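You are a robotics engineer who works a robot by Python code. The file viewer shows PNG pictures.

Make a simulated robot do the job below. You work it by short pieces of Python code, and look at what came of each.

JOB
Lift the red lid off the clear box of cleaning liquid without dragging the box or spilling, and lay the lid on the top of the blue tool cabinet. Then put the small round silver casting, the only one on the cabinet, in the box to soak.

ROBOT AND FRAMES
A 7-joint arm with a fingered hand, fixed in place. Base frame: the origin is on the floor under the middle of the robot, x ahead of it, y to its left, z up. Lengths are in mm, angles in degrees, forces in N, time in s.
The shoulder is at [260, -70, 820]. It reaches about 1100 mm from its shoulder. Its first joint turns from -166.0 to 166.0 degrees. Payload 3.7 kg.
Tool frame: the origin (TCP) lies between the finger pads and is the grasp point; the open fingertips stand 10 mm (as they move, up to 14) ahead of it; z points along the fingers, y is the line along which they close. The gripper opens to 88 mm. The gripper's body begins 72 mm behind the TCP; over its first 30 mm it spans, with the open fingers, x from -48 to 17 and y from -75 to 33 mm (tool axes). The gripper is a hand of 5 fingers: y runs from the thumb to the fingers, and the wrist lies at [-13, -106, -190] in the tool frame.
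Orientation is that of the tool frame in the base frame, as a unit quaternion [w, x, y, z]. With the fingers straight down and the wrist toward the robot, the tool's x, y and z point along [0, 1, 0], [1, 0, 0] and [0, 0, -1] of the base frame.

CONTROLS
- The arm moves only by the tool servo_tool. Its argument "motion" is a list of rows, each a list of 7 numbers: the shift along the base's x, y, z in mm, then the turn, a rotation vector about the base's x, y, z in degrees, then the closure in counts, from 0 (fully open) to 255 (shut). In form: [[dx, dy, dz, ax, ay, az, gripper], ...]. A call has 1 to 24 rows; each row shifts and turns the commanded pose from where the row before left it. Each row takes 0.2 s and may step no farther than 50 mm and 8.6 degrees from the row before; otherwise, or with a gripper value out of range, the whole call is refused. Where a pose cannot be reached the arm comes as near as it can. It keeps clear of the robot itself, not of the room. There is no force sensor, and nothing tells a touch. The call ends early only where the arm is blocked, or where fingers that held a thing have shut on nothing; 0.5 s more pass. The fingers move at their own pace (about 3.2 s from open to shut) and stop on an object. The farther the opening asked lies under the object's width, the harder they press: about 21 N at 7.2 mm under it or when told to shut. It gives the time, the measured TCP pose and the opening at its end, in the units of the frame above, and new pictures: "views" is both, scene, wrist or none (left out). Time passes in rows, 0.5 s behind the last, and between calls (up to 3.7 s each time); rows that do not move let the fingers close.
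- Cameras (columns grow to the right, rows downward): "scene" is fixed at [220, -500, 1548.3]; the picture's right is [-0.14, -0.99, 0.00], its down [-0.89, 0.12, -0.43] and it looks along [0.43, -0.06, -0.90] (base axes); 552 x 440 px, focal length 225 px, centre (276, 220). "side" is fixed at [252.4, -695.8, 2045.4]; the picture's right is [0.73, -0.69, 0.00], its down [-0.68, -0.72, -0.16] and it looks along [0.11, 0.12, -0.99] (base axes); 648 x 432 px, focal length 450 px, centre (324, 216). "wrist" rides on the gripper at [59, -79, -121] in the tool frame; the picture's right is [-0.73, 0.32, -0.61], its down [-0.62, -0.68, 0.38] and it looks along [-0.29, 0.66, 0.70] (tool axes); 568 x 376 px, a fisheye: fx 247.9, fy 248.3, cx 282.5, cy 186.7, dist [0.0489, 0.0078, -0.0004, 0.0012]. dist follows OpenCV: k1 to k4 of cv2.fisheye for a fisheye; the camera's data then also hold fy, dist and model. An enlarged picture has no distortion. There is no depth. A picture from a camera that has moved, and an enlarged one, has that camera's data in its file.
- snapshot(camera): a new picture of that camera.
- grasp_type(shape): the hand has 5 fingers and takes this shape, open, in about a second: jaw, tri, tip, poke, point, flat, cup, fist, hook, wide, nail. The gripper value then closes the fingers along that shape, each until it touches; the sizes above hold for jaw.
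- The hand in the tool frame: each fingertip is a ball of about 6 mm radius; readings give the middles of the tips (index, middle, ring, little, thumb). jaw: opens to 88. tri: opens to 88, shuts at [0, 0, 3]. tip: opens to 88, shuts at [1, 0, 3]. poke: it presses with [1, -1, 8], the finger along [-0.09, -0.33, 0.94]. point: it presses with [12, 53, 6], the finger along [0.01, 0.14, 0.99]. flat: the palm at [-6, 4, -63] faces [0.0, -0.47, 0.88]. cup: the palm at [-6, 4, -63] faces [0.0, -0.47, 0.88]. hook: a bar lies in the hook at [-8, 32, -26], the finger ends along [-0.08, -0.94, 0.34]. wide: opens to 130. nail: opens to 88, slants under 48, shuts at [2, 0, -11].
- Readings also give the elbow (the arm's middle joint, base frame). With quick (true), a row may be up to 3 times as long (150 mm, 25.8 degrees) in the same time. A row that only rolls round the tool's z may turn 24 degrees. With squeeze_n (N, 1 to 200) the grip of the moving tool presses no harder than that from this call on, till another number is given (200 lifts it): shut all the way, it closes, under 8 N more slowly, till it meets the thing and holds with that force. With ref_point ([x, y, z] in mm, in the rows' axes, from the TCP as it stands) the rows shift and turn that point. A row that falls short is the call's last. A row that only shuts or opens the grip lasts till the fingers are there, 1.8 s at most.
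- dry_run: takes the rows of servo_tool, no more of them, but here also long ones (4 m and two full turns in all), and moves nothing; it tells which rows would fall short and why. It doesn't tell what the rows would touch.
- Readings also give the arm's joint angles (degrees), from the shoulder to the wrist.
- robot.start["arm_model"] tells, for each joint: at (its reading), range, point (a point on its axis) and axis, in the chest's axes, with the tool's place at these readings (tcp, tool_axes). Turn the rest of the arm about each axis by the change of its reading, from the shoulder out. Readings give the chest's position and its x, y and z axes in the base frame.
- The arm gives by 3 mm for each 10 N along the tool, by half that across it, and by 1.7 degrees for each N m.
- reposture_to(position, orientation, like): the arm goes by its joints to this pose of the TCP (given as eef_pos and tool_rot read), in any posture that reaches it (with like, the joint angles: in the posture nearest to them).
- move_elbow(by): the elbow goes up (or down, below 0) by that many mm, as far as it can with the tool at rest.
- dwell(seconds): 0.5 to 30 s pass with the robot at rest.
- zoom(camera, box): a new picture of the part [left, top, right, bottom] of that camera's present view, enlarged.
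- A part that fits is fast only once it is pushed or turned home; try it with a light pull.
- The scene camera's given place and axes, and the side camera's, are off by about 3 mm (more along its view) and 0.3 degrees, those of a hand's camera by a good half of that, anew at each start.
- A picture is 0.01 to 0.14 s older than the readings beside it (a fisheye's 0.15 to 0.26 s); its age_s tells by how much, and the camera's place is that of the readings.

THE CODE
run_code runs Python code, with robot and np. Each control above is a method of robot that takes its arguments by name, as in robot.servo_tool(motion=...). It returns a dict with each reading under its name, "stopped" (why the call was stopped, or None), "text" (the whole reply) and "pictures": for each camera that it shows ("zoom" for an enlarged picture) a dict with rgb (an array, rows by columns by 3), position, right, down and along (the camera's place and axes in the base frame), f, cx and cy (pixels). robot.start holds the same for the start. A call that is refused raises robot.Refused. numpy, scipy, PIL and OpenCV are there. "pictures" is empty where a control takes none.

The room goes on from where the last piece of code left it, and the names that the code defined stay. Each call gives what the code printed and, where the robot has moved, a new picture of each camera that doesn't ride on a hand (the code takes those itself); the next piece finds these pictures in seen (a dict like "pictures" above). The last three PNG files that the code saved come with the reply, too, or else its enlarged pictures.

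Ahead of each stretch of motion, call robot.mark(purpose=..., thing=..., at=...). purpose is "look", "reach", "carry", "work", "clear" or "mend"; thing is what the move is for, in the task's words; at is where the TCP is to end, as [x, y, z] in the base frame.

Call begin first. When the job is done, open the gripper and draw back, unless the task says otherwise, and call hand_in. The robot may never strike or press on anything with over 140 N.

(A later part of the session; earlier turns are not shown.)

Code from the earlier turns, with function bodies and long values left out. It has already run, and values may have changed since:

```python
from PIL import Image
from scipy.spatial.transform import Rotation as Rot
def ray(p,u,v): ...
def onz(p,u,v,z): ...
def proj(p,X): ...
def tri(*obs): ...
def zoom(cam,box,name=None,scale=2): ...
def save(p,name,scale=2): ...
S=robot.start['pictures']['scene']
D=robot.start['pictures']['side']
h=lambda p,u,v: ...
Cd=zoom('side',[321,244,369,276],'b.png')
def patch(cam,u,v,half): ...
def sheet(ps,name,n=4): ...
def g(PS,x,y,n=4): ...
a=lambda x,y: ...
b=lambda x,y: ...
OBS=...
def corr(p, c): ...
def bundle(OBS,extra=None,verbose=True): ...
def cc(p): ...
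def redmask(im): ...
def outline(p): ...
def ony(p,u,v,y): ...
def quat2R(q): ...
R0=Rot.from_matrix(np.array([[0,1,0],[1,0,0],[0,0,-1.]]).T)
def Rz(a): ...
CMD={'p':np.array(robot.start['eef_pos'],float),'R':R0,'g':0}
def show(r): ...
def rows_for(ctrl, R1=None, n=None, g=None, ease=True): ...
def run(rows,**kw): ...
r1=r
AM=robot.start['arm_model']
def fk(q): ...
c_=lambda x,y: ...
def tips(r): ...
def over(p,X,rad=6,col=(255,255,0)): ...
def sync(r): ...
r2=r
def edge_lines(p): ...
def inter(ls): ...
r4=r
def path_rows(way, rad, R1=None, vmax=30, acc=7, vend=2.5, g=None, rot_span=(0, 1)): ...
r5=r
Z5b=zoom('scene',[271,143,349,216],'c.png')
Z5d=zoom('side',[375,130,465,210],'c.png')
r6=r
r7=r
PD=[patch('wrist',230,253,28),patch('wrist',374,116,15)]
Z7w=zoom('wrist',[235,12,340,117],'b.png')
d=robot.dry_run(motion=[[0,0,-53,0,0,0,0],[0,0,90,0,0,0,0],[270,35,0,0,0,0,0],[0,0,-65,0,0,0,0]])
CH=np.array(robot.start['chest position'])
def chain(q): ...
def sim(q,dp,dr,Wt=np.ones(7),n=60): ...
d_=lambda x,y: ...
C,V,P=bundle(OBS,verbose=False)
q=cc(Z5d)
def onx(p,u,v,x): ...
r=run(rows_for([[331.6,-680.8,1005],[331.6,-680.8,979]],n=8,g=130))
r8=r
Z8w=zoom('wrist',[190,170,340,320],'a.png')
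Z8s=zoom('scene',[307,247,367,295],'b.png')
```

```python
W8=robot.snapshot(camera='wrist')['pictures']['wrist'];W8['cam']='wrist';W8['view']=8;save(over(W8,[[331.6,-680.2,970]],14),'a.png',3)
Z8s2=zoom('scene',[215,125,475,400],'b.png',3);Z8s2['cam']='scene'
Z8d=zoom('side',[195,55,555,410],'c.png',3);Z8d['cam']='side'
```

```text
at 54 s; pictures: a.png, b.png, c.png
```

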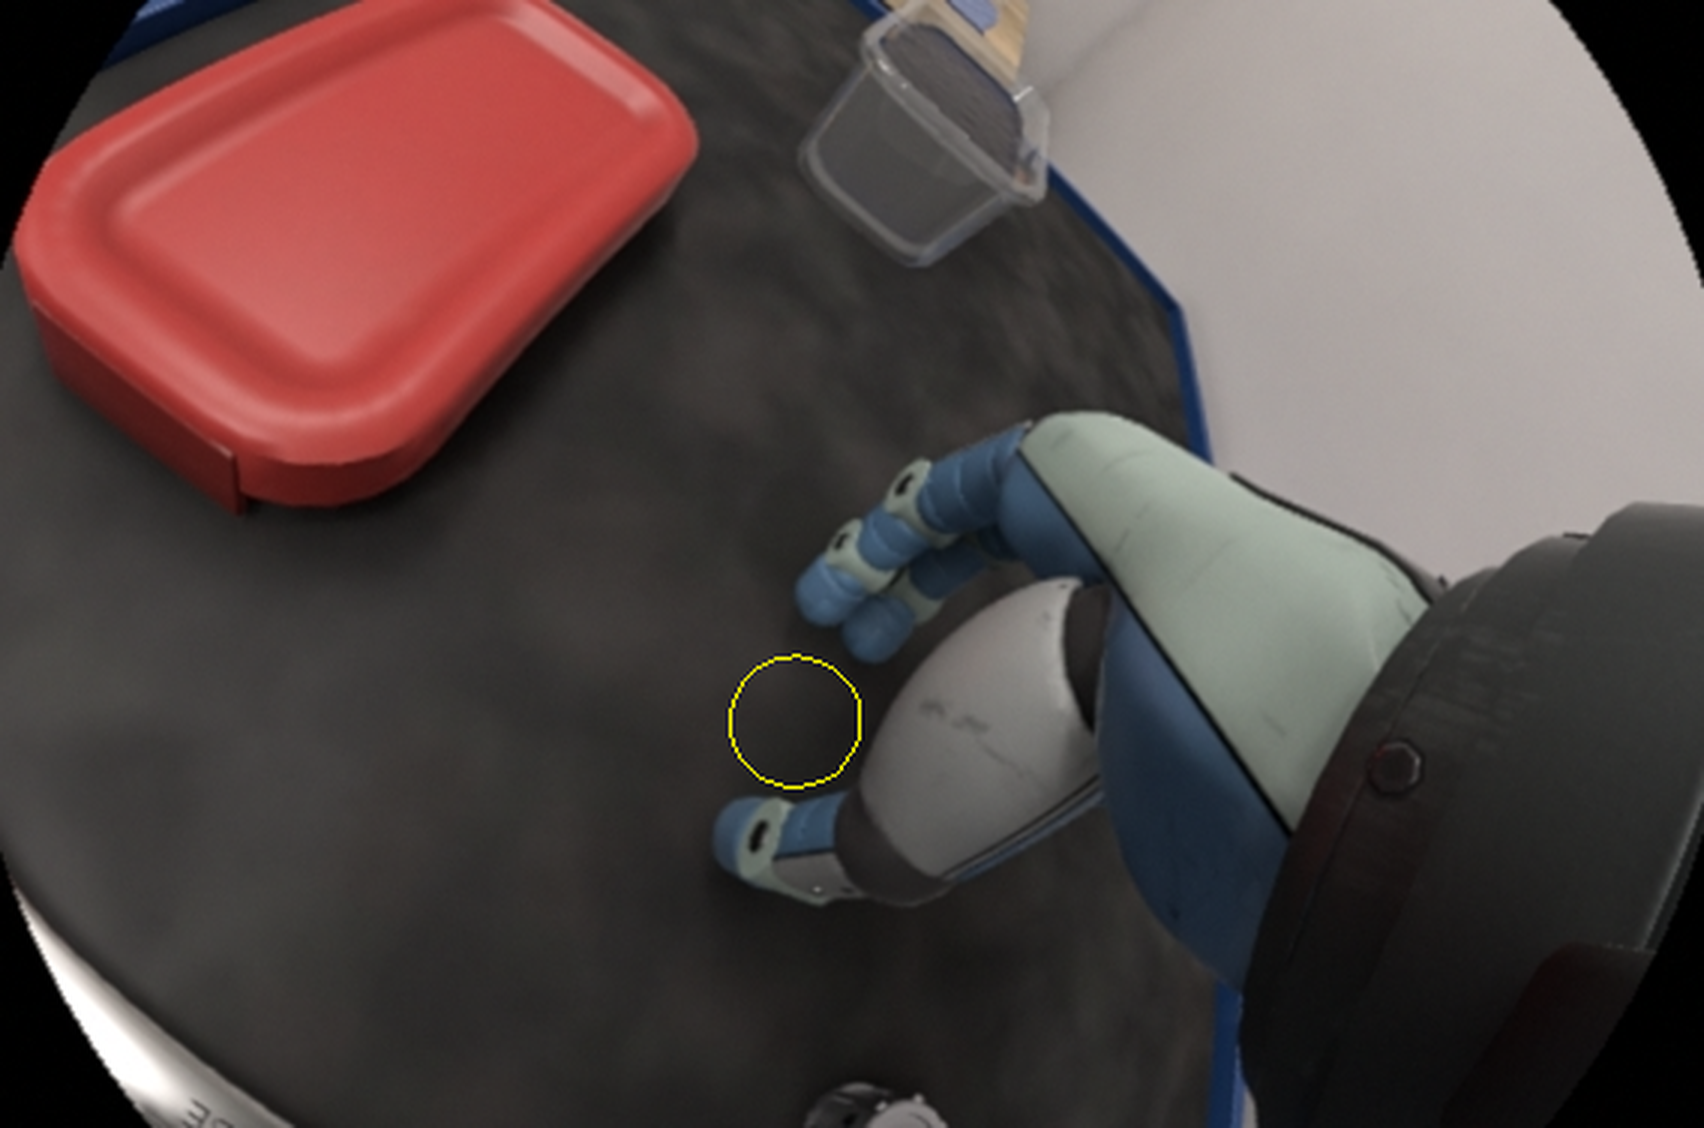

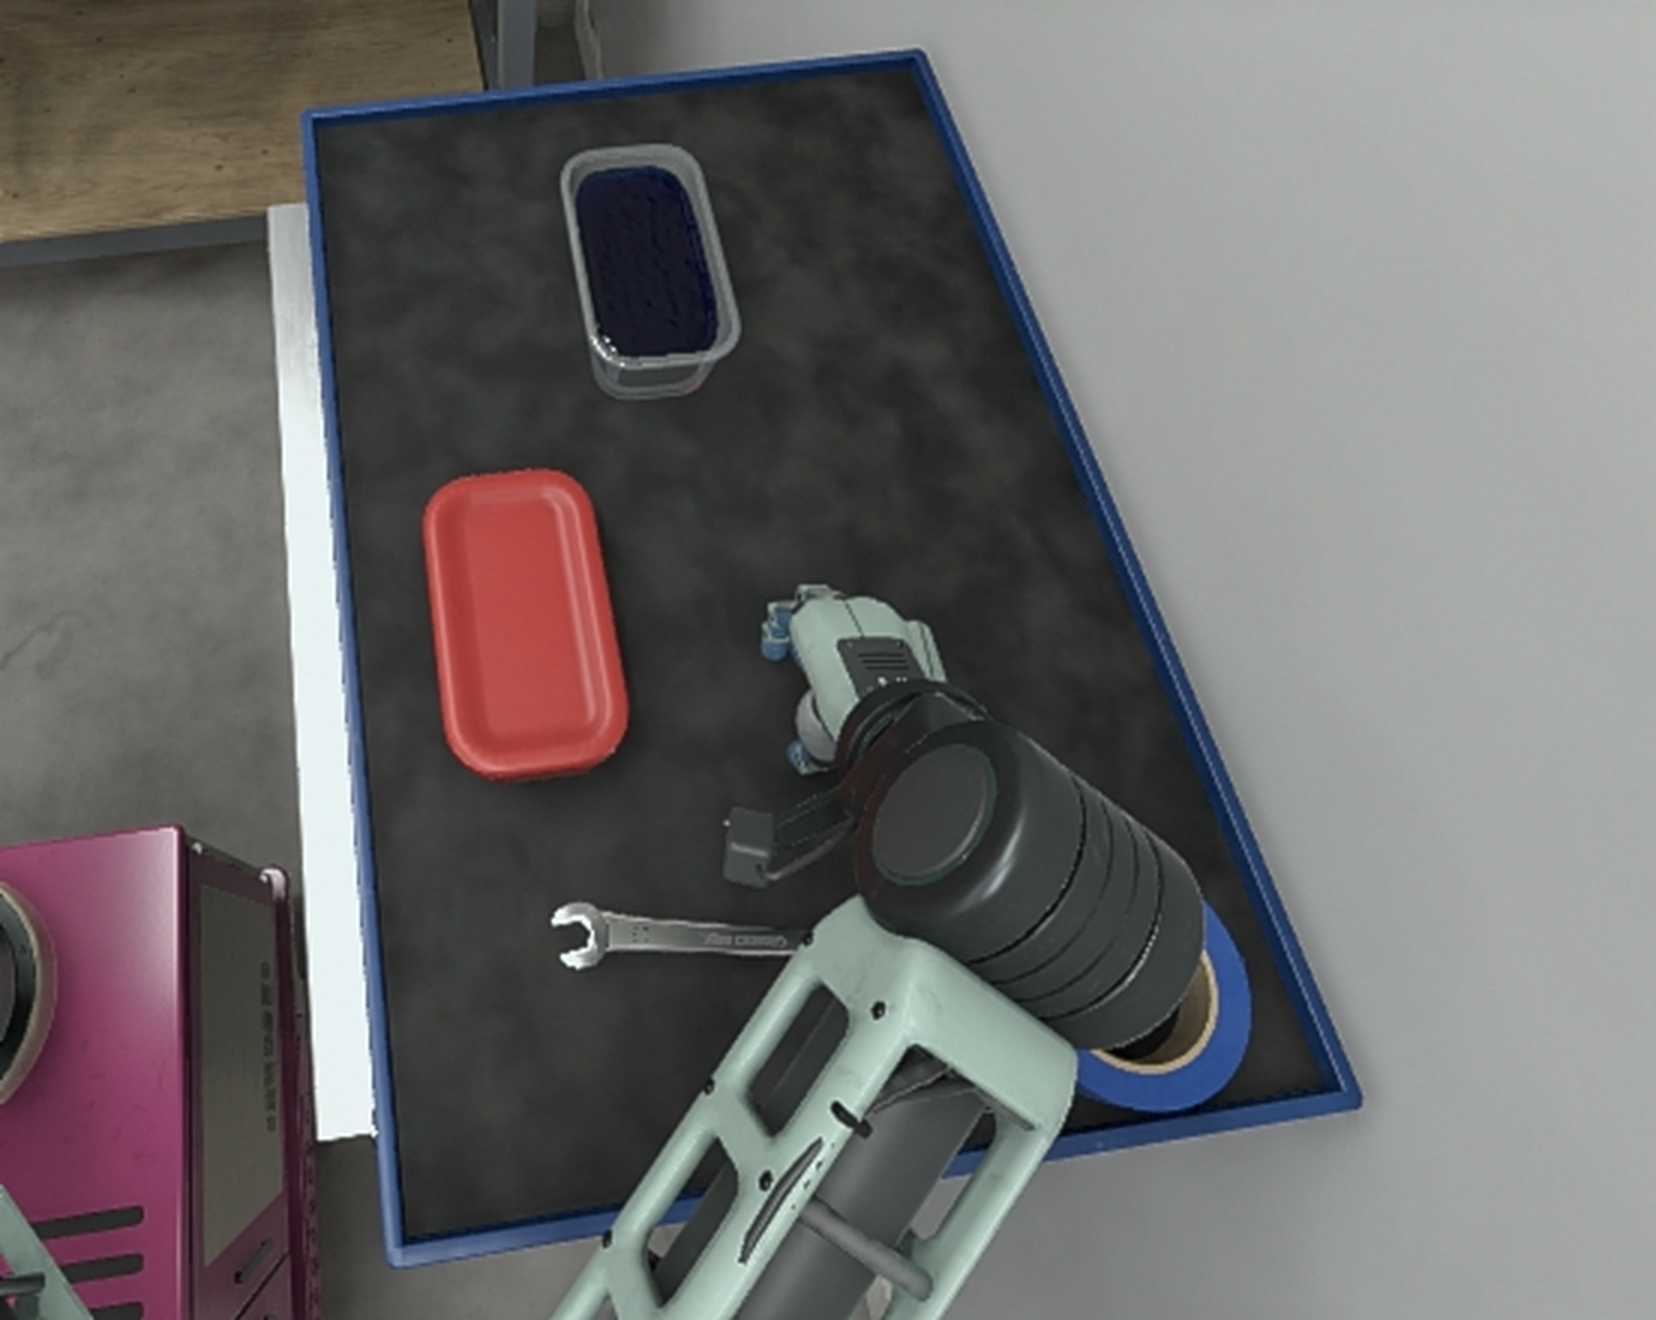

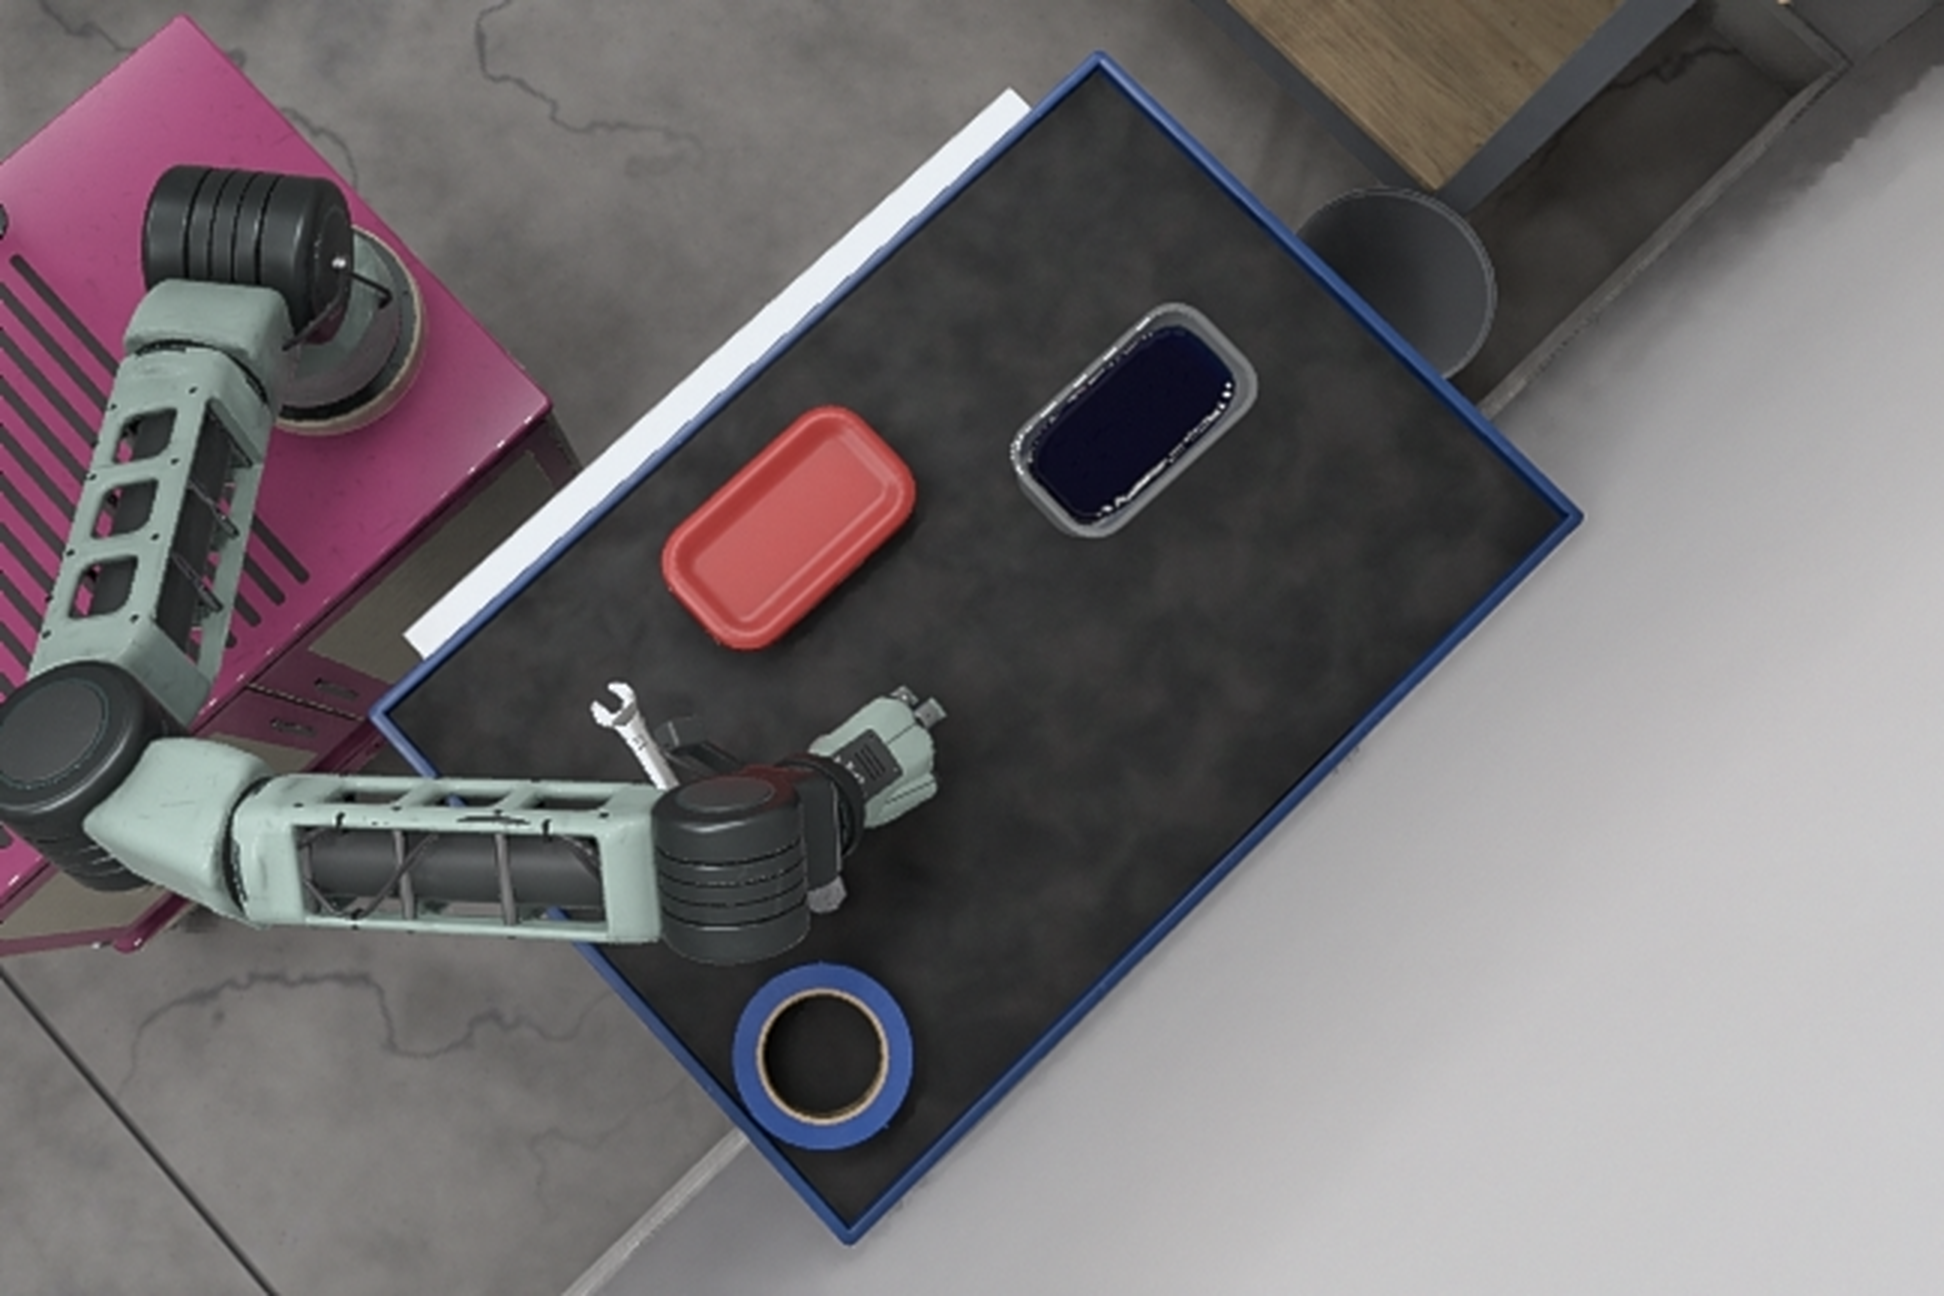

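```python
X=onz(cc(Z8d),827/3,895/3,978);print(X)
u,v=proj(cc(D),X)[0]
PE=[patch('side',u,v,14),patch('wrist',292,350,30)]
for p in PE:p['view']=8
sheet(PE,'a.png',n=2)
im=Image.open('a.png');im.resize((1600,800),Image.LANCZOS).save('a.png')
print('tape',onz(cc(Z8d),822/3,1056/3,1000),onz(cc(Z8d),822/3,963/3,1000), 'start',onz(cc(D),334,344.5,1000), tri((cc(S),408,329),(cc(D),334,344.5)))
```

```text
[ 251.01828995 -730.46885054  978.        ]
tape [ 182.03411596 -798.21662631 1000.        ] [ 220.34622312 -757.68379024 1000.        ] start [ 181.77053465 -798.68480376 1000.        ] (array([ 180. , -800.1,  986. ]), [0.8, 0.8])
at 58 s; pictures: a.png
```

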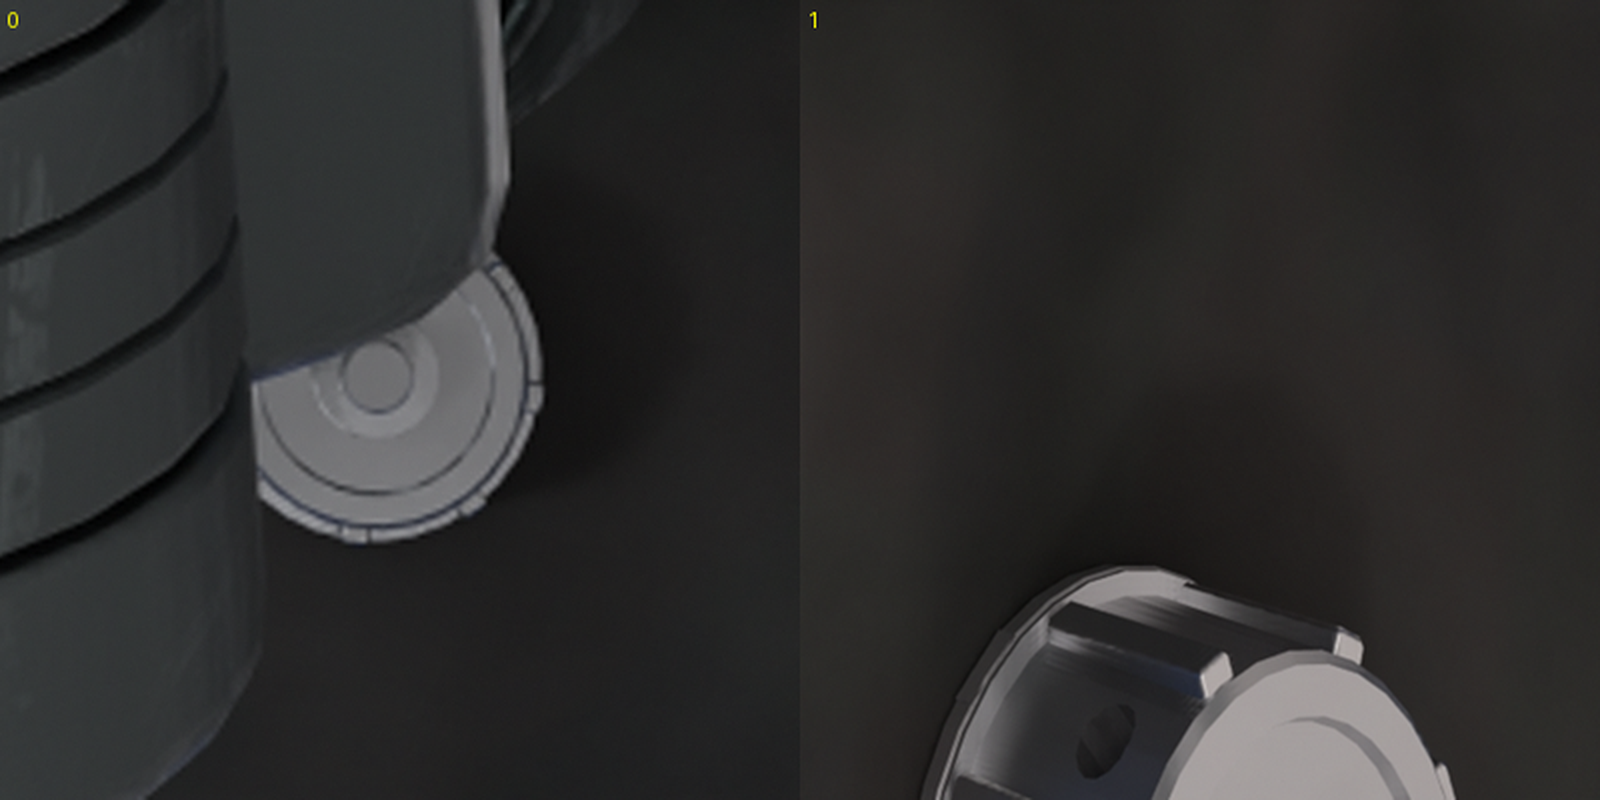

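```python
XC=onz(cc(PE[0]),377/2,377/2,984.9);print(XC,onz(cc(PE[0]),377/2,376/2,978.7))
print('old by same cam',onz(cc(Cd),664/2,442/2,984.9))
def cab_clear(q):
    pts=chain(q)[0];out=[]
    for a_,b_ in ((pts[1],pts[3]),(pts[3],pts[5])):
        X=a_+np.linspace(0,1,60)[:,None]*(b_-a_)
        dd=np.maximum(0,np.maximum(np.array([112,-897,0])-X,X-np.array([788,-438,971])))
        out.append(round(float(np.linalg.norm(dd,axis=1).min())))
    return out
print('now',cab_clear(r8['joint angles']))
for yaw in (0,-12,-22):
    q=r8['joint angles']
    for dp,dr in [([0,0,35],0),([-80,-49,0],yaw),([0,0,-38],0),([0,0,80],0),([100,22,0],0),([248,58,0],-22-yaw),([0,0,-60],0)]:
        q=sim(q,dp,[0,0,dr]);print(yaw,q.round(1),chain(q)[0][3].round(),cab_clear(q))
```

```text
[ 251.02568025 -727.4856444   984.9       ] [ 251.06929392 -727.62037627  978.7       ]
old by same cam [ 331.51740018 -680.16819262  984.9       ]
now [151, 123]
0 [-42.1 -61.6 -72.8  82.  -39.5  79.6 -37.7] [ -13. -370. 1053.] [148, 136]
0 [-42.9 -64.  -74.4  70.  -40.6  87.7 -46.8] [ -16. -381. 1035.] [139, 137]
0 [-41.3 -66.3 -75.4  74.7 -41.9  84.3 -46.7] [ -31. -379. 1017.] [146, 128]
0 [-45.2 -61.3 -73.7  64.  -39.4  91.8 -47.1] [   4. -384. 1054.] [132, 140]
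0 [-48.9 -59.1 -74.1  71.4 -39.1  84.3 -38.8] [  31. -393. 1069.] [121, 131]
0 [-64.8 -44.4 -86.9  81.  -44.7  61.4   0. ] [ 160. -381. 1155.] [167, 193]
0 [-63.2 -46.1 -89.   88.4 -47.3  54.6   2.3] [ 146. -388. 1144.] [157, 179]
-12 [-42.1 -61.6 -72.8  82.  -39.5  79.6 -37.7] [ -13. -370. 1053.] [148, 136]
-12 [-39.4 -61.5 -76.   74.9 -42.1  79.6 -36.6] [ -27. -358. 1051.] [163, 152]
-12 [-37.9 -63.7 -77.1  79.4 -43.5  76.1 -36.3] [ -41. -356. 1035.] [168, 140]
-12 [-41.4 -59.1 -75.1  69.2 -40.8  83.7 -37. ] [  -9. -361. 1069.] [157, 160]
-12 [-45.4 -56.2 -75.7  76.  -40.8  76.9 -28.4] [  21. -370. 1088.] [148, 153]
-12 [-64.9 -44.5 -86.7  81.  -45.   61.6   0.2] [ 160. -381. 1154.] [167, 192]
-12 [-63.2 -46.3 -88.9  88.3 -47.6  54.8   2.5] [ 146. -388. 1143.] [156, 178]
-22 [-42.1 -61.6 -72.8  82.  -39.5  79.6 -37.7] [ -13. -370. 1053.] [148, 136]
-22 [-36.7 -58.9 -77.6  78.7 -43.6  73.3 -27.6] [ -32. -338. 1068.] [182, 164]
-22 [-35.4 -60.9 -78.9  83.1 -45.1  69.7 -27.1] [ -45. -337. 1054.] [185, 150]
-22 [-38.5 -56.6 -76.6  73.2 -42.1  77.5 -28.2] [ -15. -341. 1084.] [178, 176]
-22 [-42.7 -53.2 -77.4  79.4 -42.3  71.2 -19.3] [  18. -349. 1107.] [170, 172]
-22 [-64.9 -44.6 -86.6  81.  -45.2  61.7   0.3] [ 160. -382. 1154.] [166, 191]
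-22 [-63.3 -46.4 -88.8  88.3 -47.8  55.    2.6] [ 146. -389. 1142.] [155, 178]
at 58 s; pictures: none, as the robot has not moved
```

```python
sync(r8)
robot.mark(purpose='mend',thing='silver casting',at=[251,-727.6,1000])
RC2=Rz(-22)*R0
rows=rows_for([[330,-678,1020],[251,-727.6,1035],[251,-727.6,1000]],RC2,n=9)
print((CMD['p']+np.cumsum(np.array(rows)[:,:3],0)).round())
r=run(rows);r9=r
Z9w=zoom('wrist',[170,160,330,320],'a.png');Z9w['cam']='wrist';Z9w['view']=9
save(over(Z9w,[[251,-727.6,984.9]],3),'a.png')
```

```text
[[ 330. -678.  985.]
 [ 326. -681.  995.]
 [ 316. -687. 1006.]
 [ 302. -696. 1014.]
 [ 286. -705. 1019.]
 [ 271. -715. 1019.]
 [ 258. -723. 1014.]
 [ 252. -727. 1006.]
 [ 251. -728. 1000.]]
cmd [ 251.  -727.6 1000. ]
stopped None
clock 60.8
eef_pos [252.9, -727.2, 999.3]
tool_rot [0.0, 0.829, 0.559, 0.001]
grip_width 42.7
fingertips [[7.2, 27.4, 3.4], [-6.9, 27.5, 3.2], [-21.5, -5.4, -46.2], [-31.3, -7.1, -50.4], [0.0, -27.7, 2.1]]
joint angles [-38.1, -61.8, -76.6, 77.8, -43.3, 76.4, -33.8]
elbow [-34.5, -352.9, 1046.8]
tips base [[281.0, -730.8, 995.9], [275.8, -743.9, 996.1], [239.8, -745.2, 1045.5], [234.5, -753.6, 1049.6], [227.2, -716.8, 997.2]]
at 62 s; pictures: scene, side, a.png
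```

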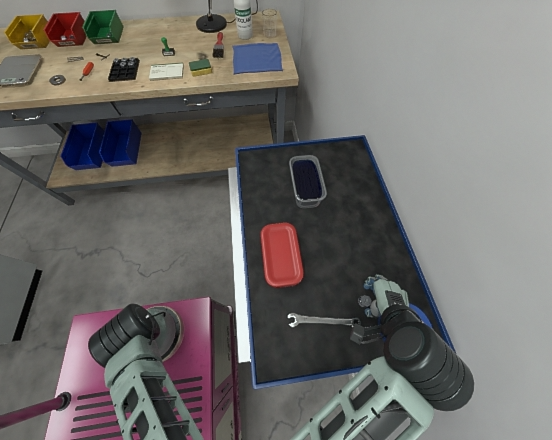

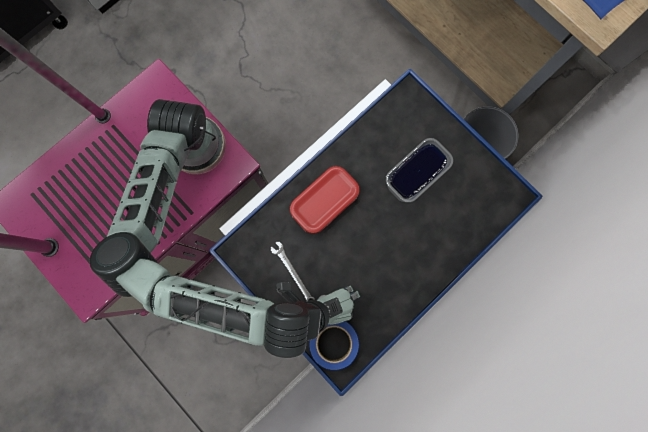

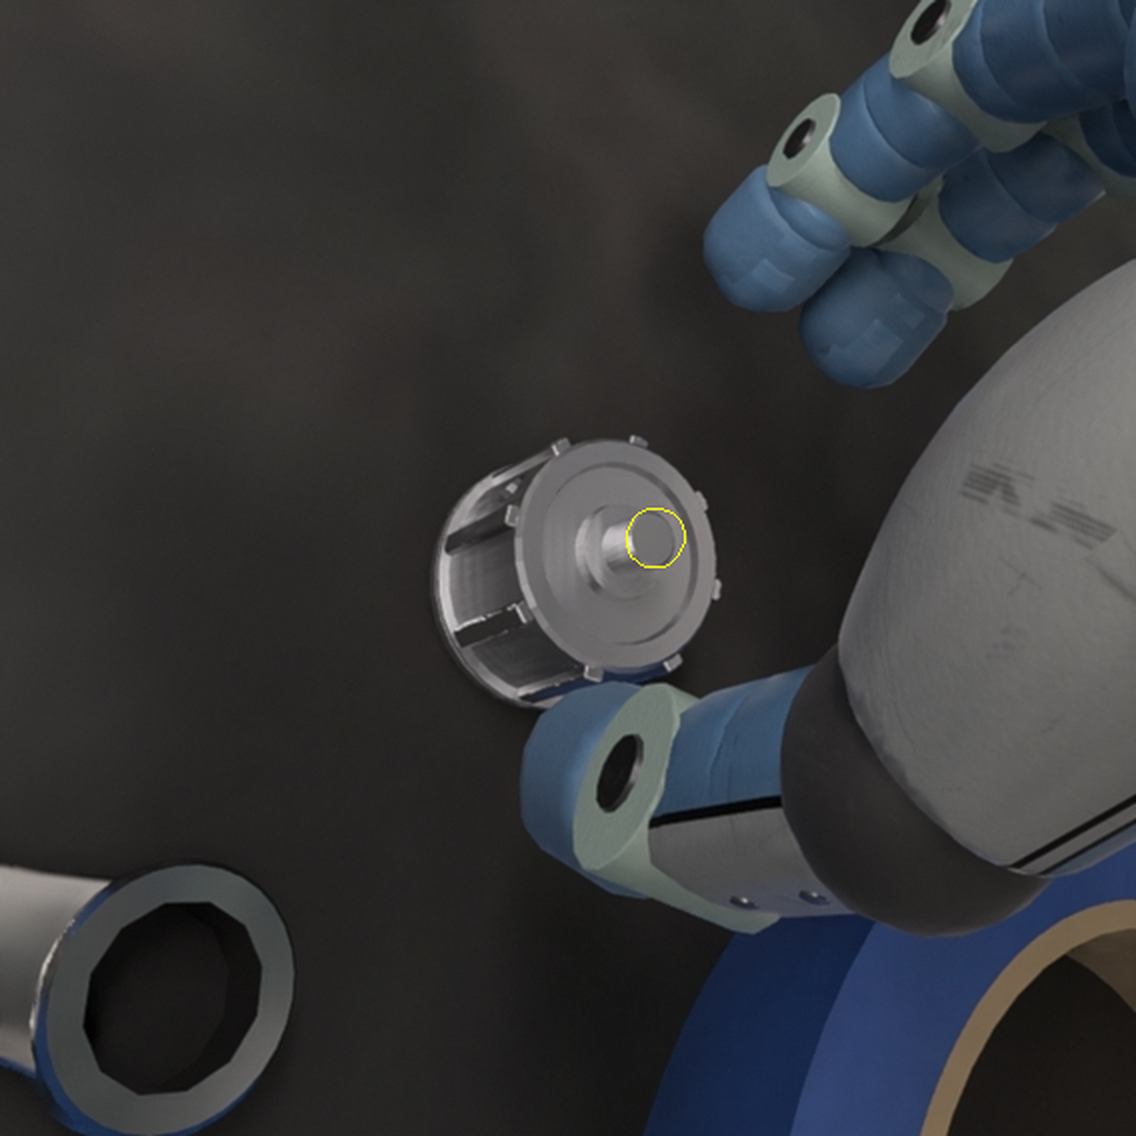

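```python
sync(r9)
robot.mark(purpose='reach',thing='silver casting',at=[251,-727.3,976])
r=run(rows_for([[251.3,-727.3,988],[251.3,-727.3,976]],n=4));r10=r
Zq=zoom('wrist',[170,160,330,320]);Zq['cam']='wrist';Zq['view']=10
u,v=proj(cc(Zq),[251,-727.5,978.5])[0].astype(int)
br=Zq['rgb'][v-25:v+25,u-25:u+25].mean();err=np.array([251,-727.3,976])-r['eef_pos'];print(br,err)
save(Zq,'a.png')
if br>85 and np.abs(err).max()<5:
    e=err if np.linalg.norm(err)>2 else np.zeros(3)
    r=run([[*map(float,e),0,0,0,255],[0,0,0,0,0,0,255]],squeeze_n=8);r11=r
    Z11=zoom('wrist',[170,160,330,320],'b.png');Z11['cam']='wrist';Z11['view']=11
```

```text
cmd [ 251.3 -727.3  976. ]
stopped None
clock 63.2
eef_pos [251.5, -727.5, 975.8]
tool_rot [-0.001, 0.829, 0.559, 0.0]
grip_width 42.7
fingertips [[7.2, 27.4, 3.4], [-6.9, 27.5, 3.2], [-21.5, -5.4, -46.2], [-31.3, -7.1, -50.4], [0.0, -27.7, 2.1]]
joint angles [-37.3, -63.0, -77.4, 80.5, -44.1, 74.3, -33.7]
elbow [-43.7, -350.1, 1036.9]
tips base [[279.6, -731.1, 972.4], [274.4, -744.2, 972.5], [238.5, -745.5, 1022.0], [233.2, -753.9, 1026.2], [225.8, -717.1, 973.7]]
112.0436 [-0.5  0.2  0.2]
cmd [ 251.3 -727.3  976. ]
stopped None
clock 66.3
eef_pos [250.3, -727.6, 976.4]
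tool_rot [0.0, 0.829, 0.559, 0.0]
grip_width 21.5
fingertips [[8.5, 15.6, 3.3], [-7.3, 15.7, 4.6], [-20.9, -6.2, -50.8], [-29.8, -6.8, -55.6], [-0.1, -19.0, 3.7]]
joint angles [-37.2, -63.0, -77.4, 80.5, -44.1, 74.3, -33.8]
elbow [-43.7, -350.1, 1036.9]
tips base [[267.9, -725.6, 973.1], [262.1, -740.3, 971.8], [236.7, -744.7, 1027.2], [232.8, -752.7, 1032.0], [232.6, -720.6, 972.7]]
at 67 s; pictures: scene, side, a.png, b.png
```

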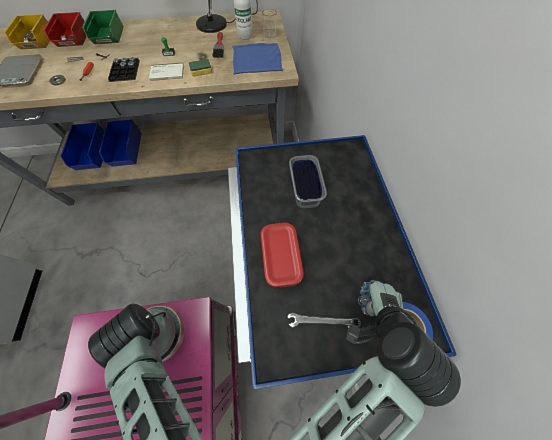

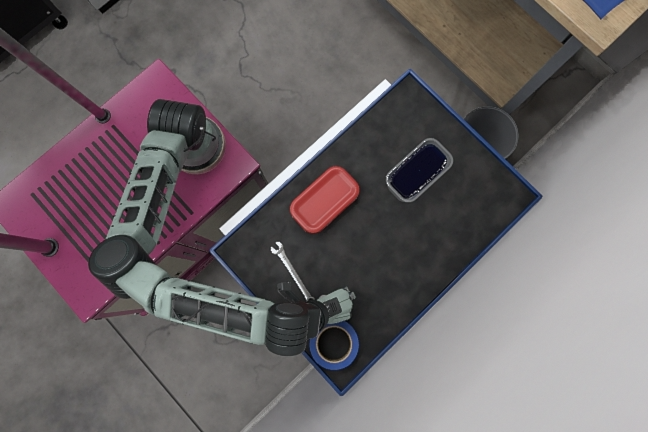

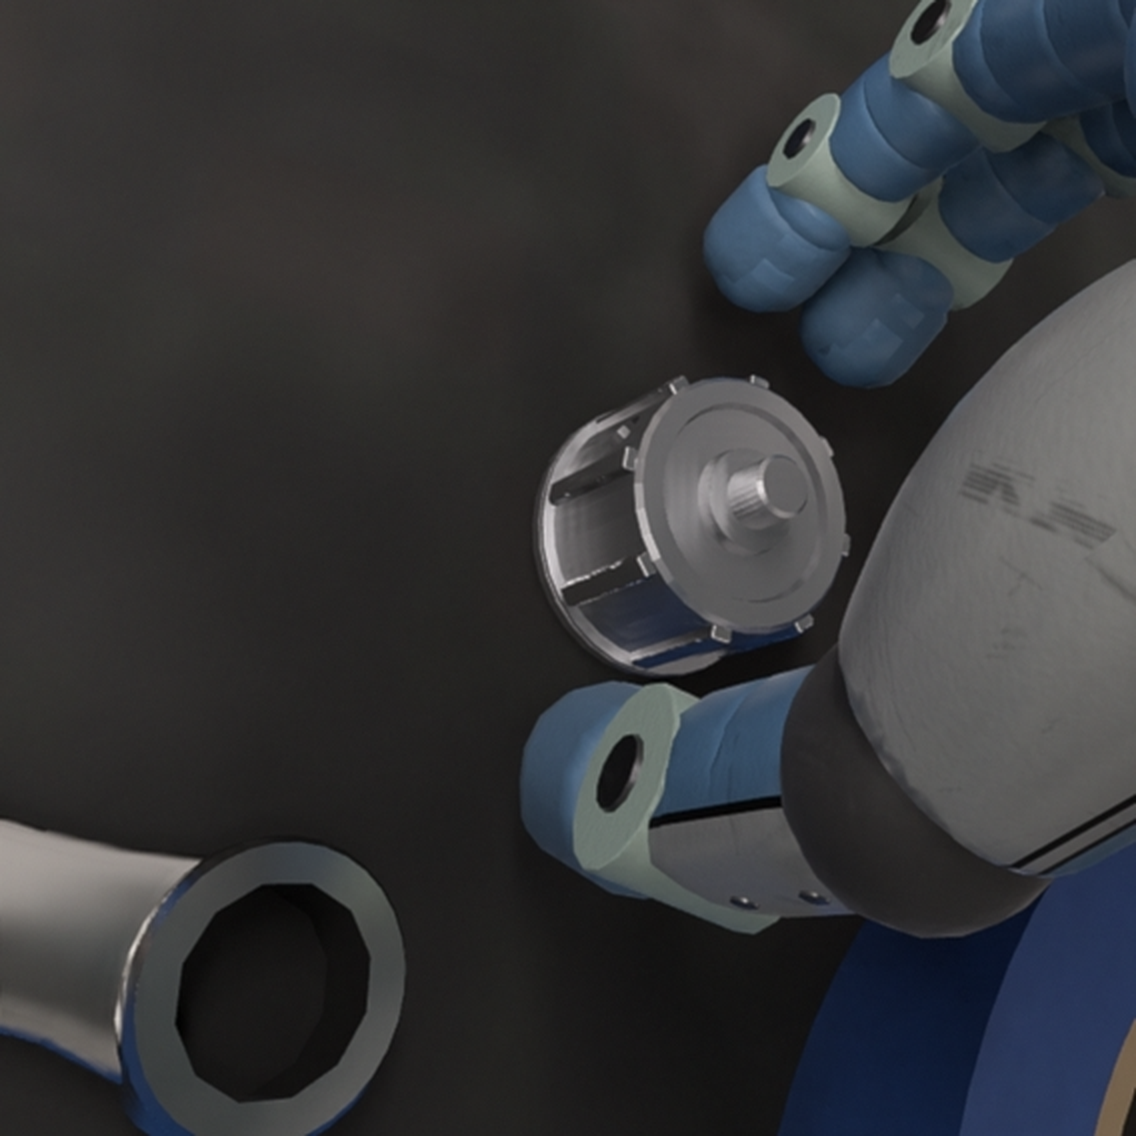

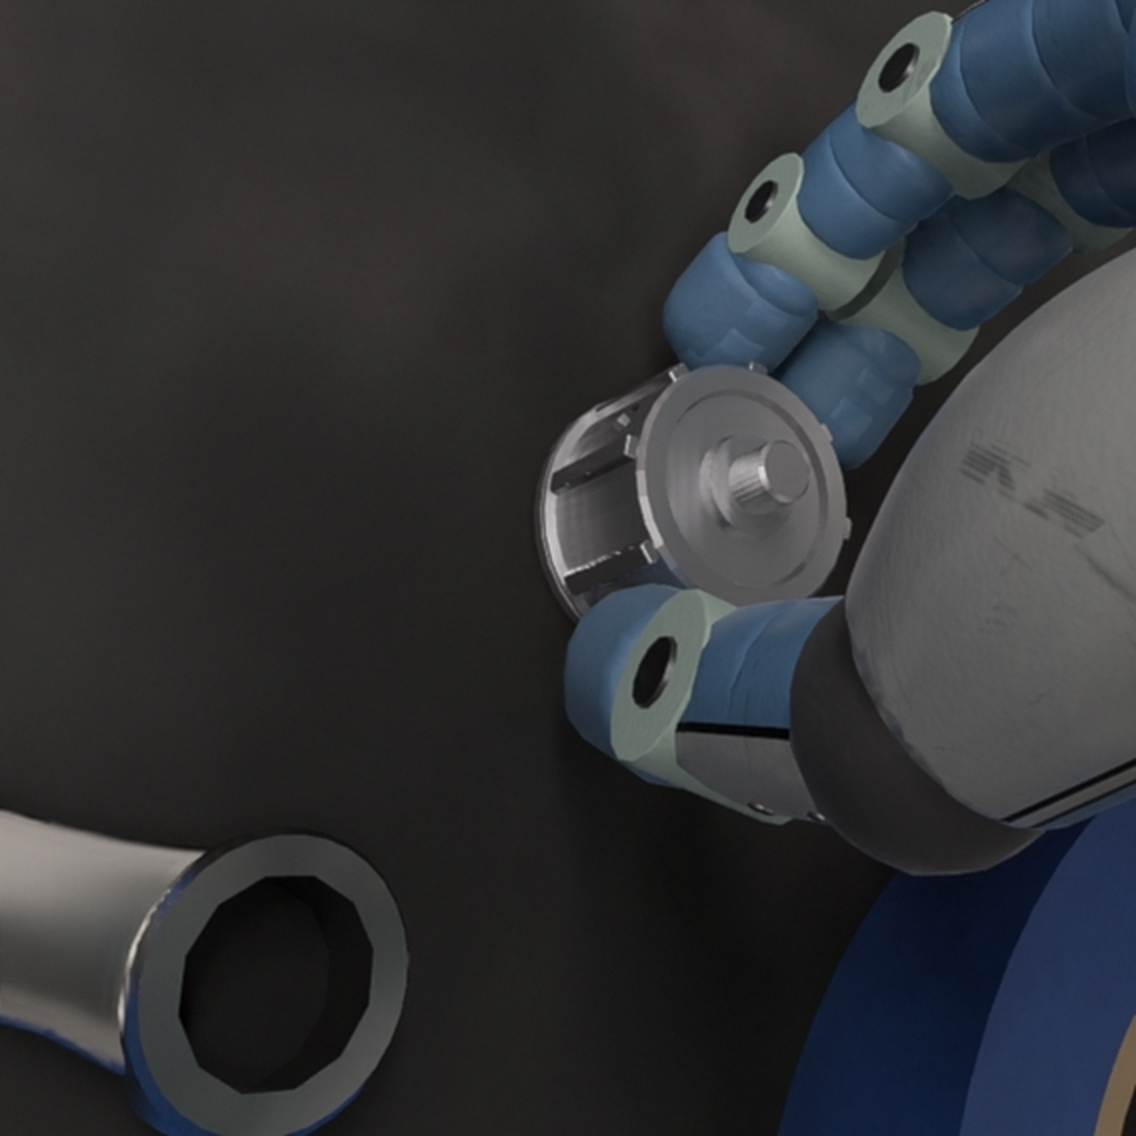

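```python
sync(r11)
rows,Pp=path_rows([[250.3,-727.6,1068],[598,-644,1075],[598,-644,1040]],[(60,70),(50,28)],vmax=36,acc=8)
print(Pp.round())
robot.mark(purpose='carry',thing='silver casting',at=[598,-644,995])
r=run(rows);r12=r
W12=robot.snapshot(camera='wrist')['pictures']['wrist'];W12['cam']='wrist';W12['view']=12;save(W12,'a.png',3)
Z12s=zoom('scene',[271,135,359,216],'b.png');Z12s['cam']='scene'
print(cab_clear(r['joint angles']),cab_clear(sim(r['joint angles'],[0,0,-55],[0,0,0])))
```

```text
[[ 250. -728.  976.]
 [ 250. -728.  983.]
 [ 250. -728.  997.]
 [ 251. -727. 1019.]
 [ 261. -725. 1047.]
 [ 289. -718. 1065.]
 [ 323. -710. 1069.]
 [ 357. -702. 1070.]
 [ 391. -694. 1071.]
 [ 425. -686. 1072.]
 [ 459. -677. 1072.]
 [ 493. -669. 1073.]
 [ 524. -662. 1074.]
 [ 551. -655. 1074.]
 [ 573. -650. 1072.]
 [ 590. -646. 1065.]
 [ 597. -644. 1054.]
 [ 598. -644. 1045.]
 [ 598. -644. 1040.]]
cmd [ 598. -644. 1040.]
stopped None
clock 71.7
eef_pos [599.2, -645.4, 1041.8]
tool_rot [-0.001, 0.829, 0.559, 0.0]
grip_width 20.9
fingertips [[7.3, 16.7, 3.3], [-7.3, 15.7, 4.6], [-20.9, -3.4, -55.2], [-31.1, -6.0, -58.8], [0.2, -18.8, 2.0]]
joint angles [-65.2, -47.7, -85.1, 81.2, -44.2, 62.6, -6.7]
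elbow [154.2, -400.2, 1137.6]
tips base [[617.4, -644.9, 1038.5], [611.0, -658.0, 1037.2], [588.3, -663.6, 1097.0], [582.0, -672.1, 1100.6], [581.8, -638.2, 1039.8]]
[147, 170] [135, 156]
at 73 s; pictures: scene, side, a.png, b.png
```

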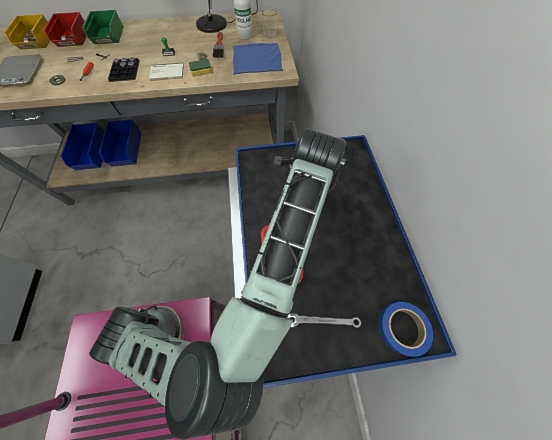

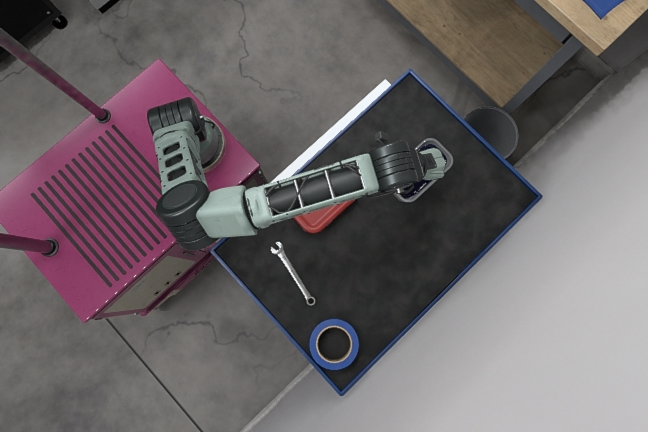

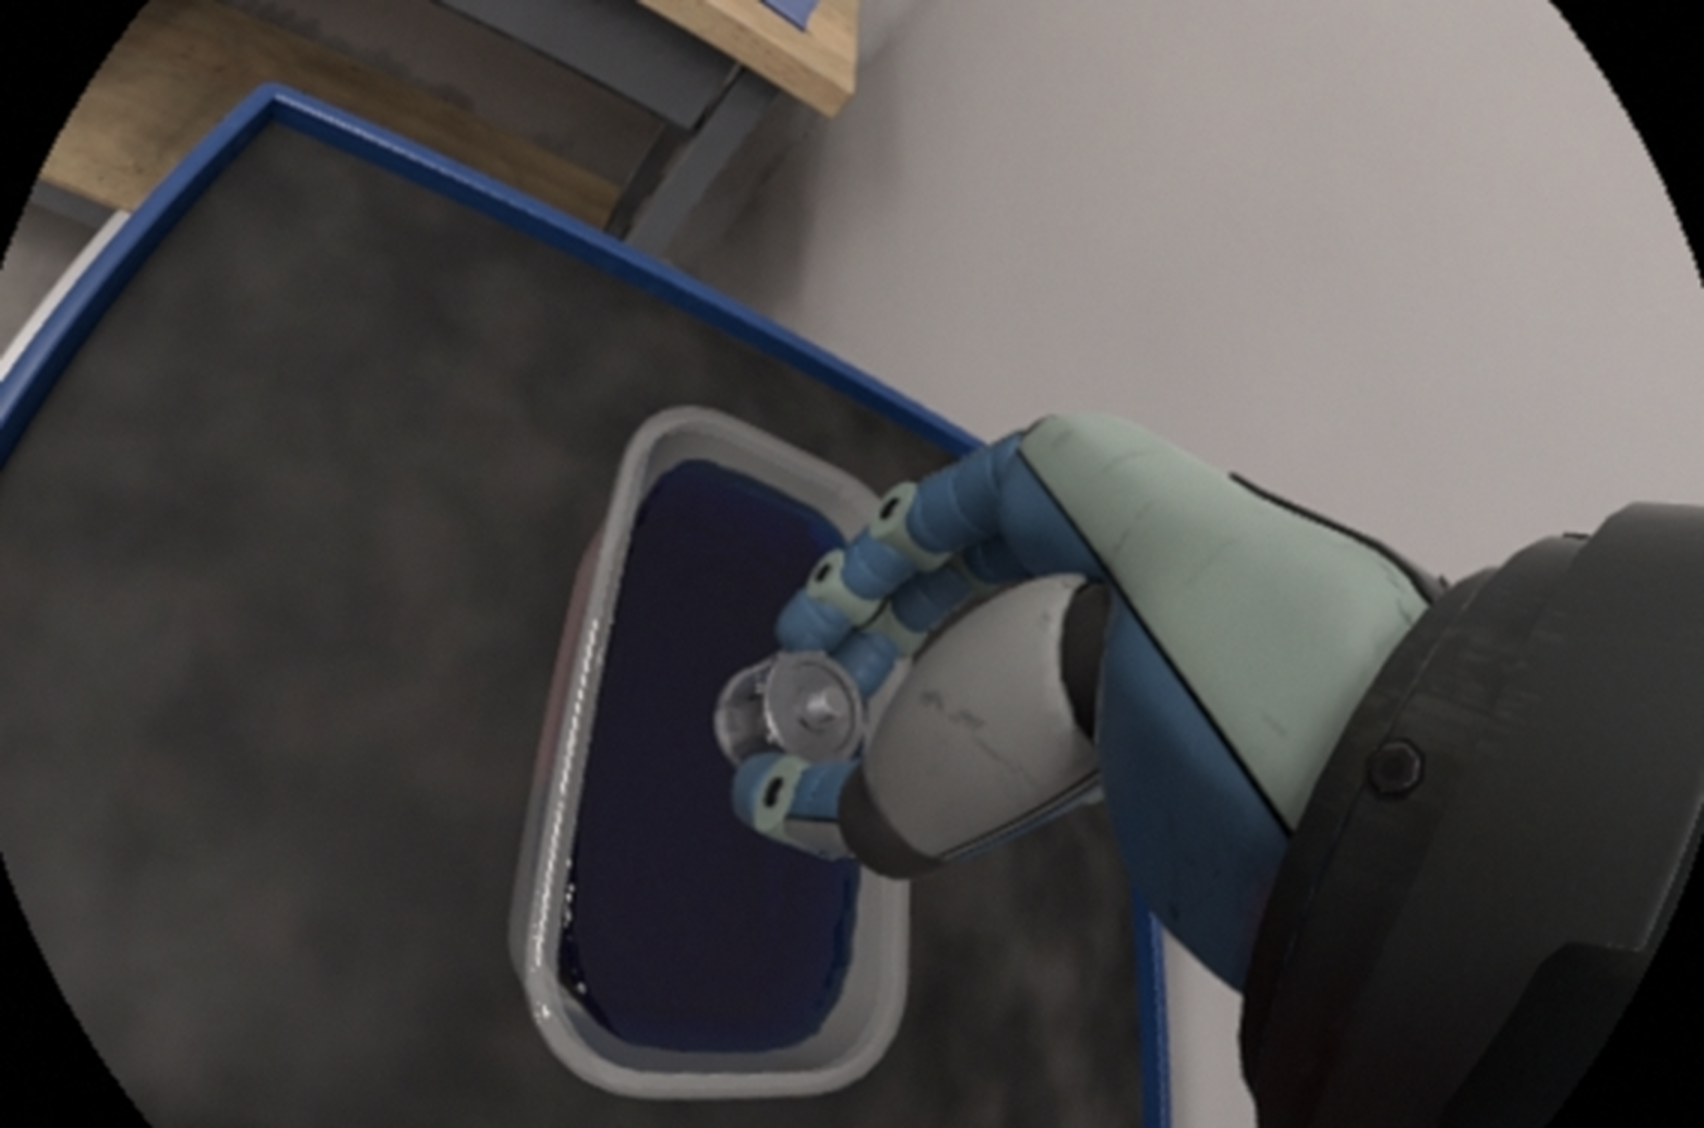

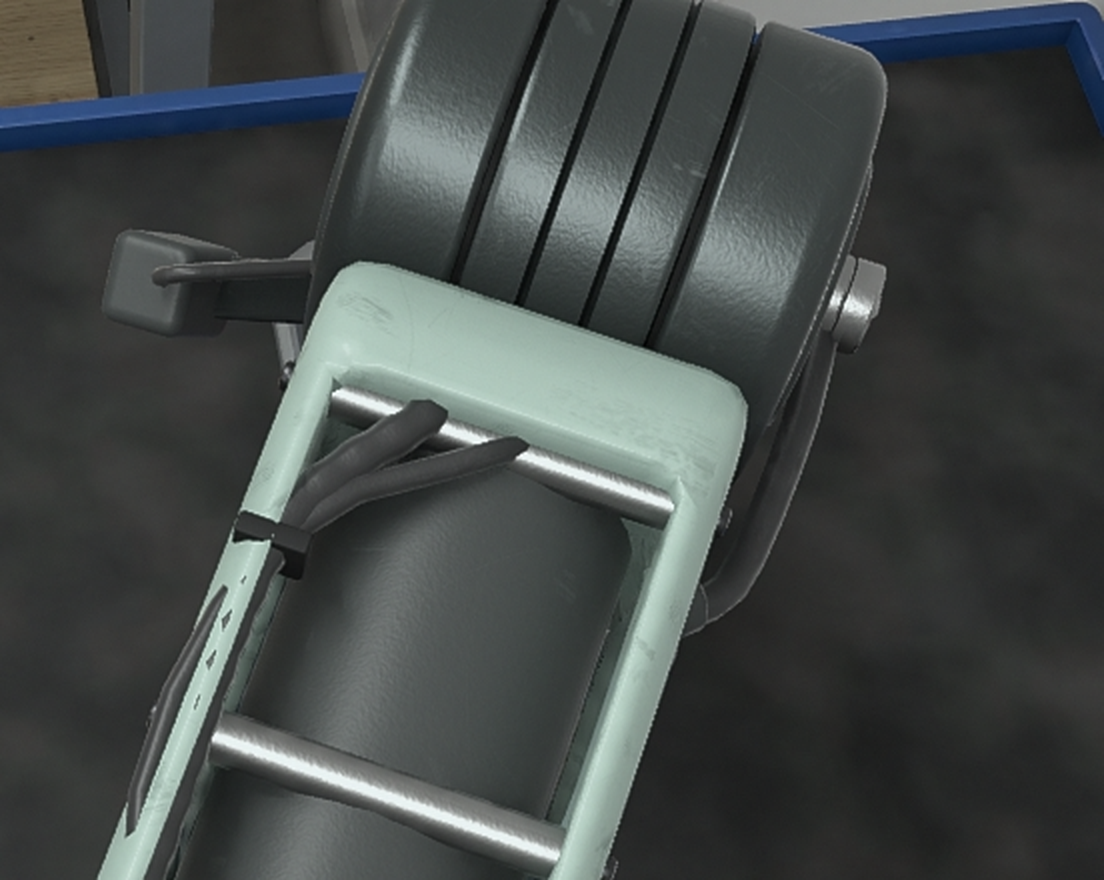

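```python
sync(r12)
robot.mark(purpose='carry',thing='silver casting',at=[599,-640,994])
r=run(rows_for([[599,-640,1025],[599,-640,994]],n=10));r13=r
Z13=zoom('wrist',[150,100,400,376],'a.png');Z13['cam']='wrist';Z13['view']=13
Z13d=zoom('side',[375,130,465,210],'b.png')
```

```text
cmd [ 599. -640.  994.]
stopped None
clock 76.2
eef_pos [599.6, -639.7, 991.7]
tool_rot [0.0, 0.829, 0.559, 0.0]
grip_width 19.3
fingertips [[7.1, 15.6, 3.7], [-7.3, 15.7, 4.6], [-20.9, -3.4, -55.2], [-31.1, -6.0, -58.8], [0.6, -18.2, 3.2]]
joint angles [-63.3, -49.6, -86.0, 87.9, -47.0, 57.4, -4.3]
elbow [138.6, -404.2, 1120.7]
tips base [[616.7, -639.0, 988.0], [611.4, -652.4, 987.1], [588.6, -657.8, 1046.9], [582.4, -666.3, 1050.5], [583.0, -632.3, 988.5]]
at 78 s; pictures: scene, side, a.png, b.png
```

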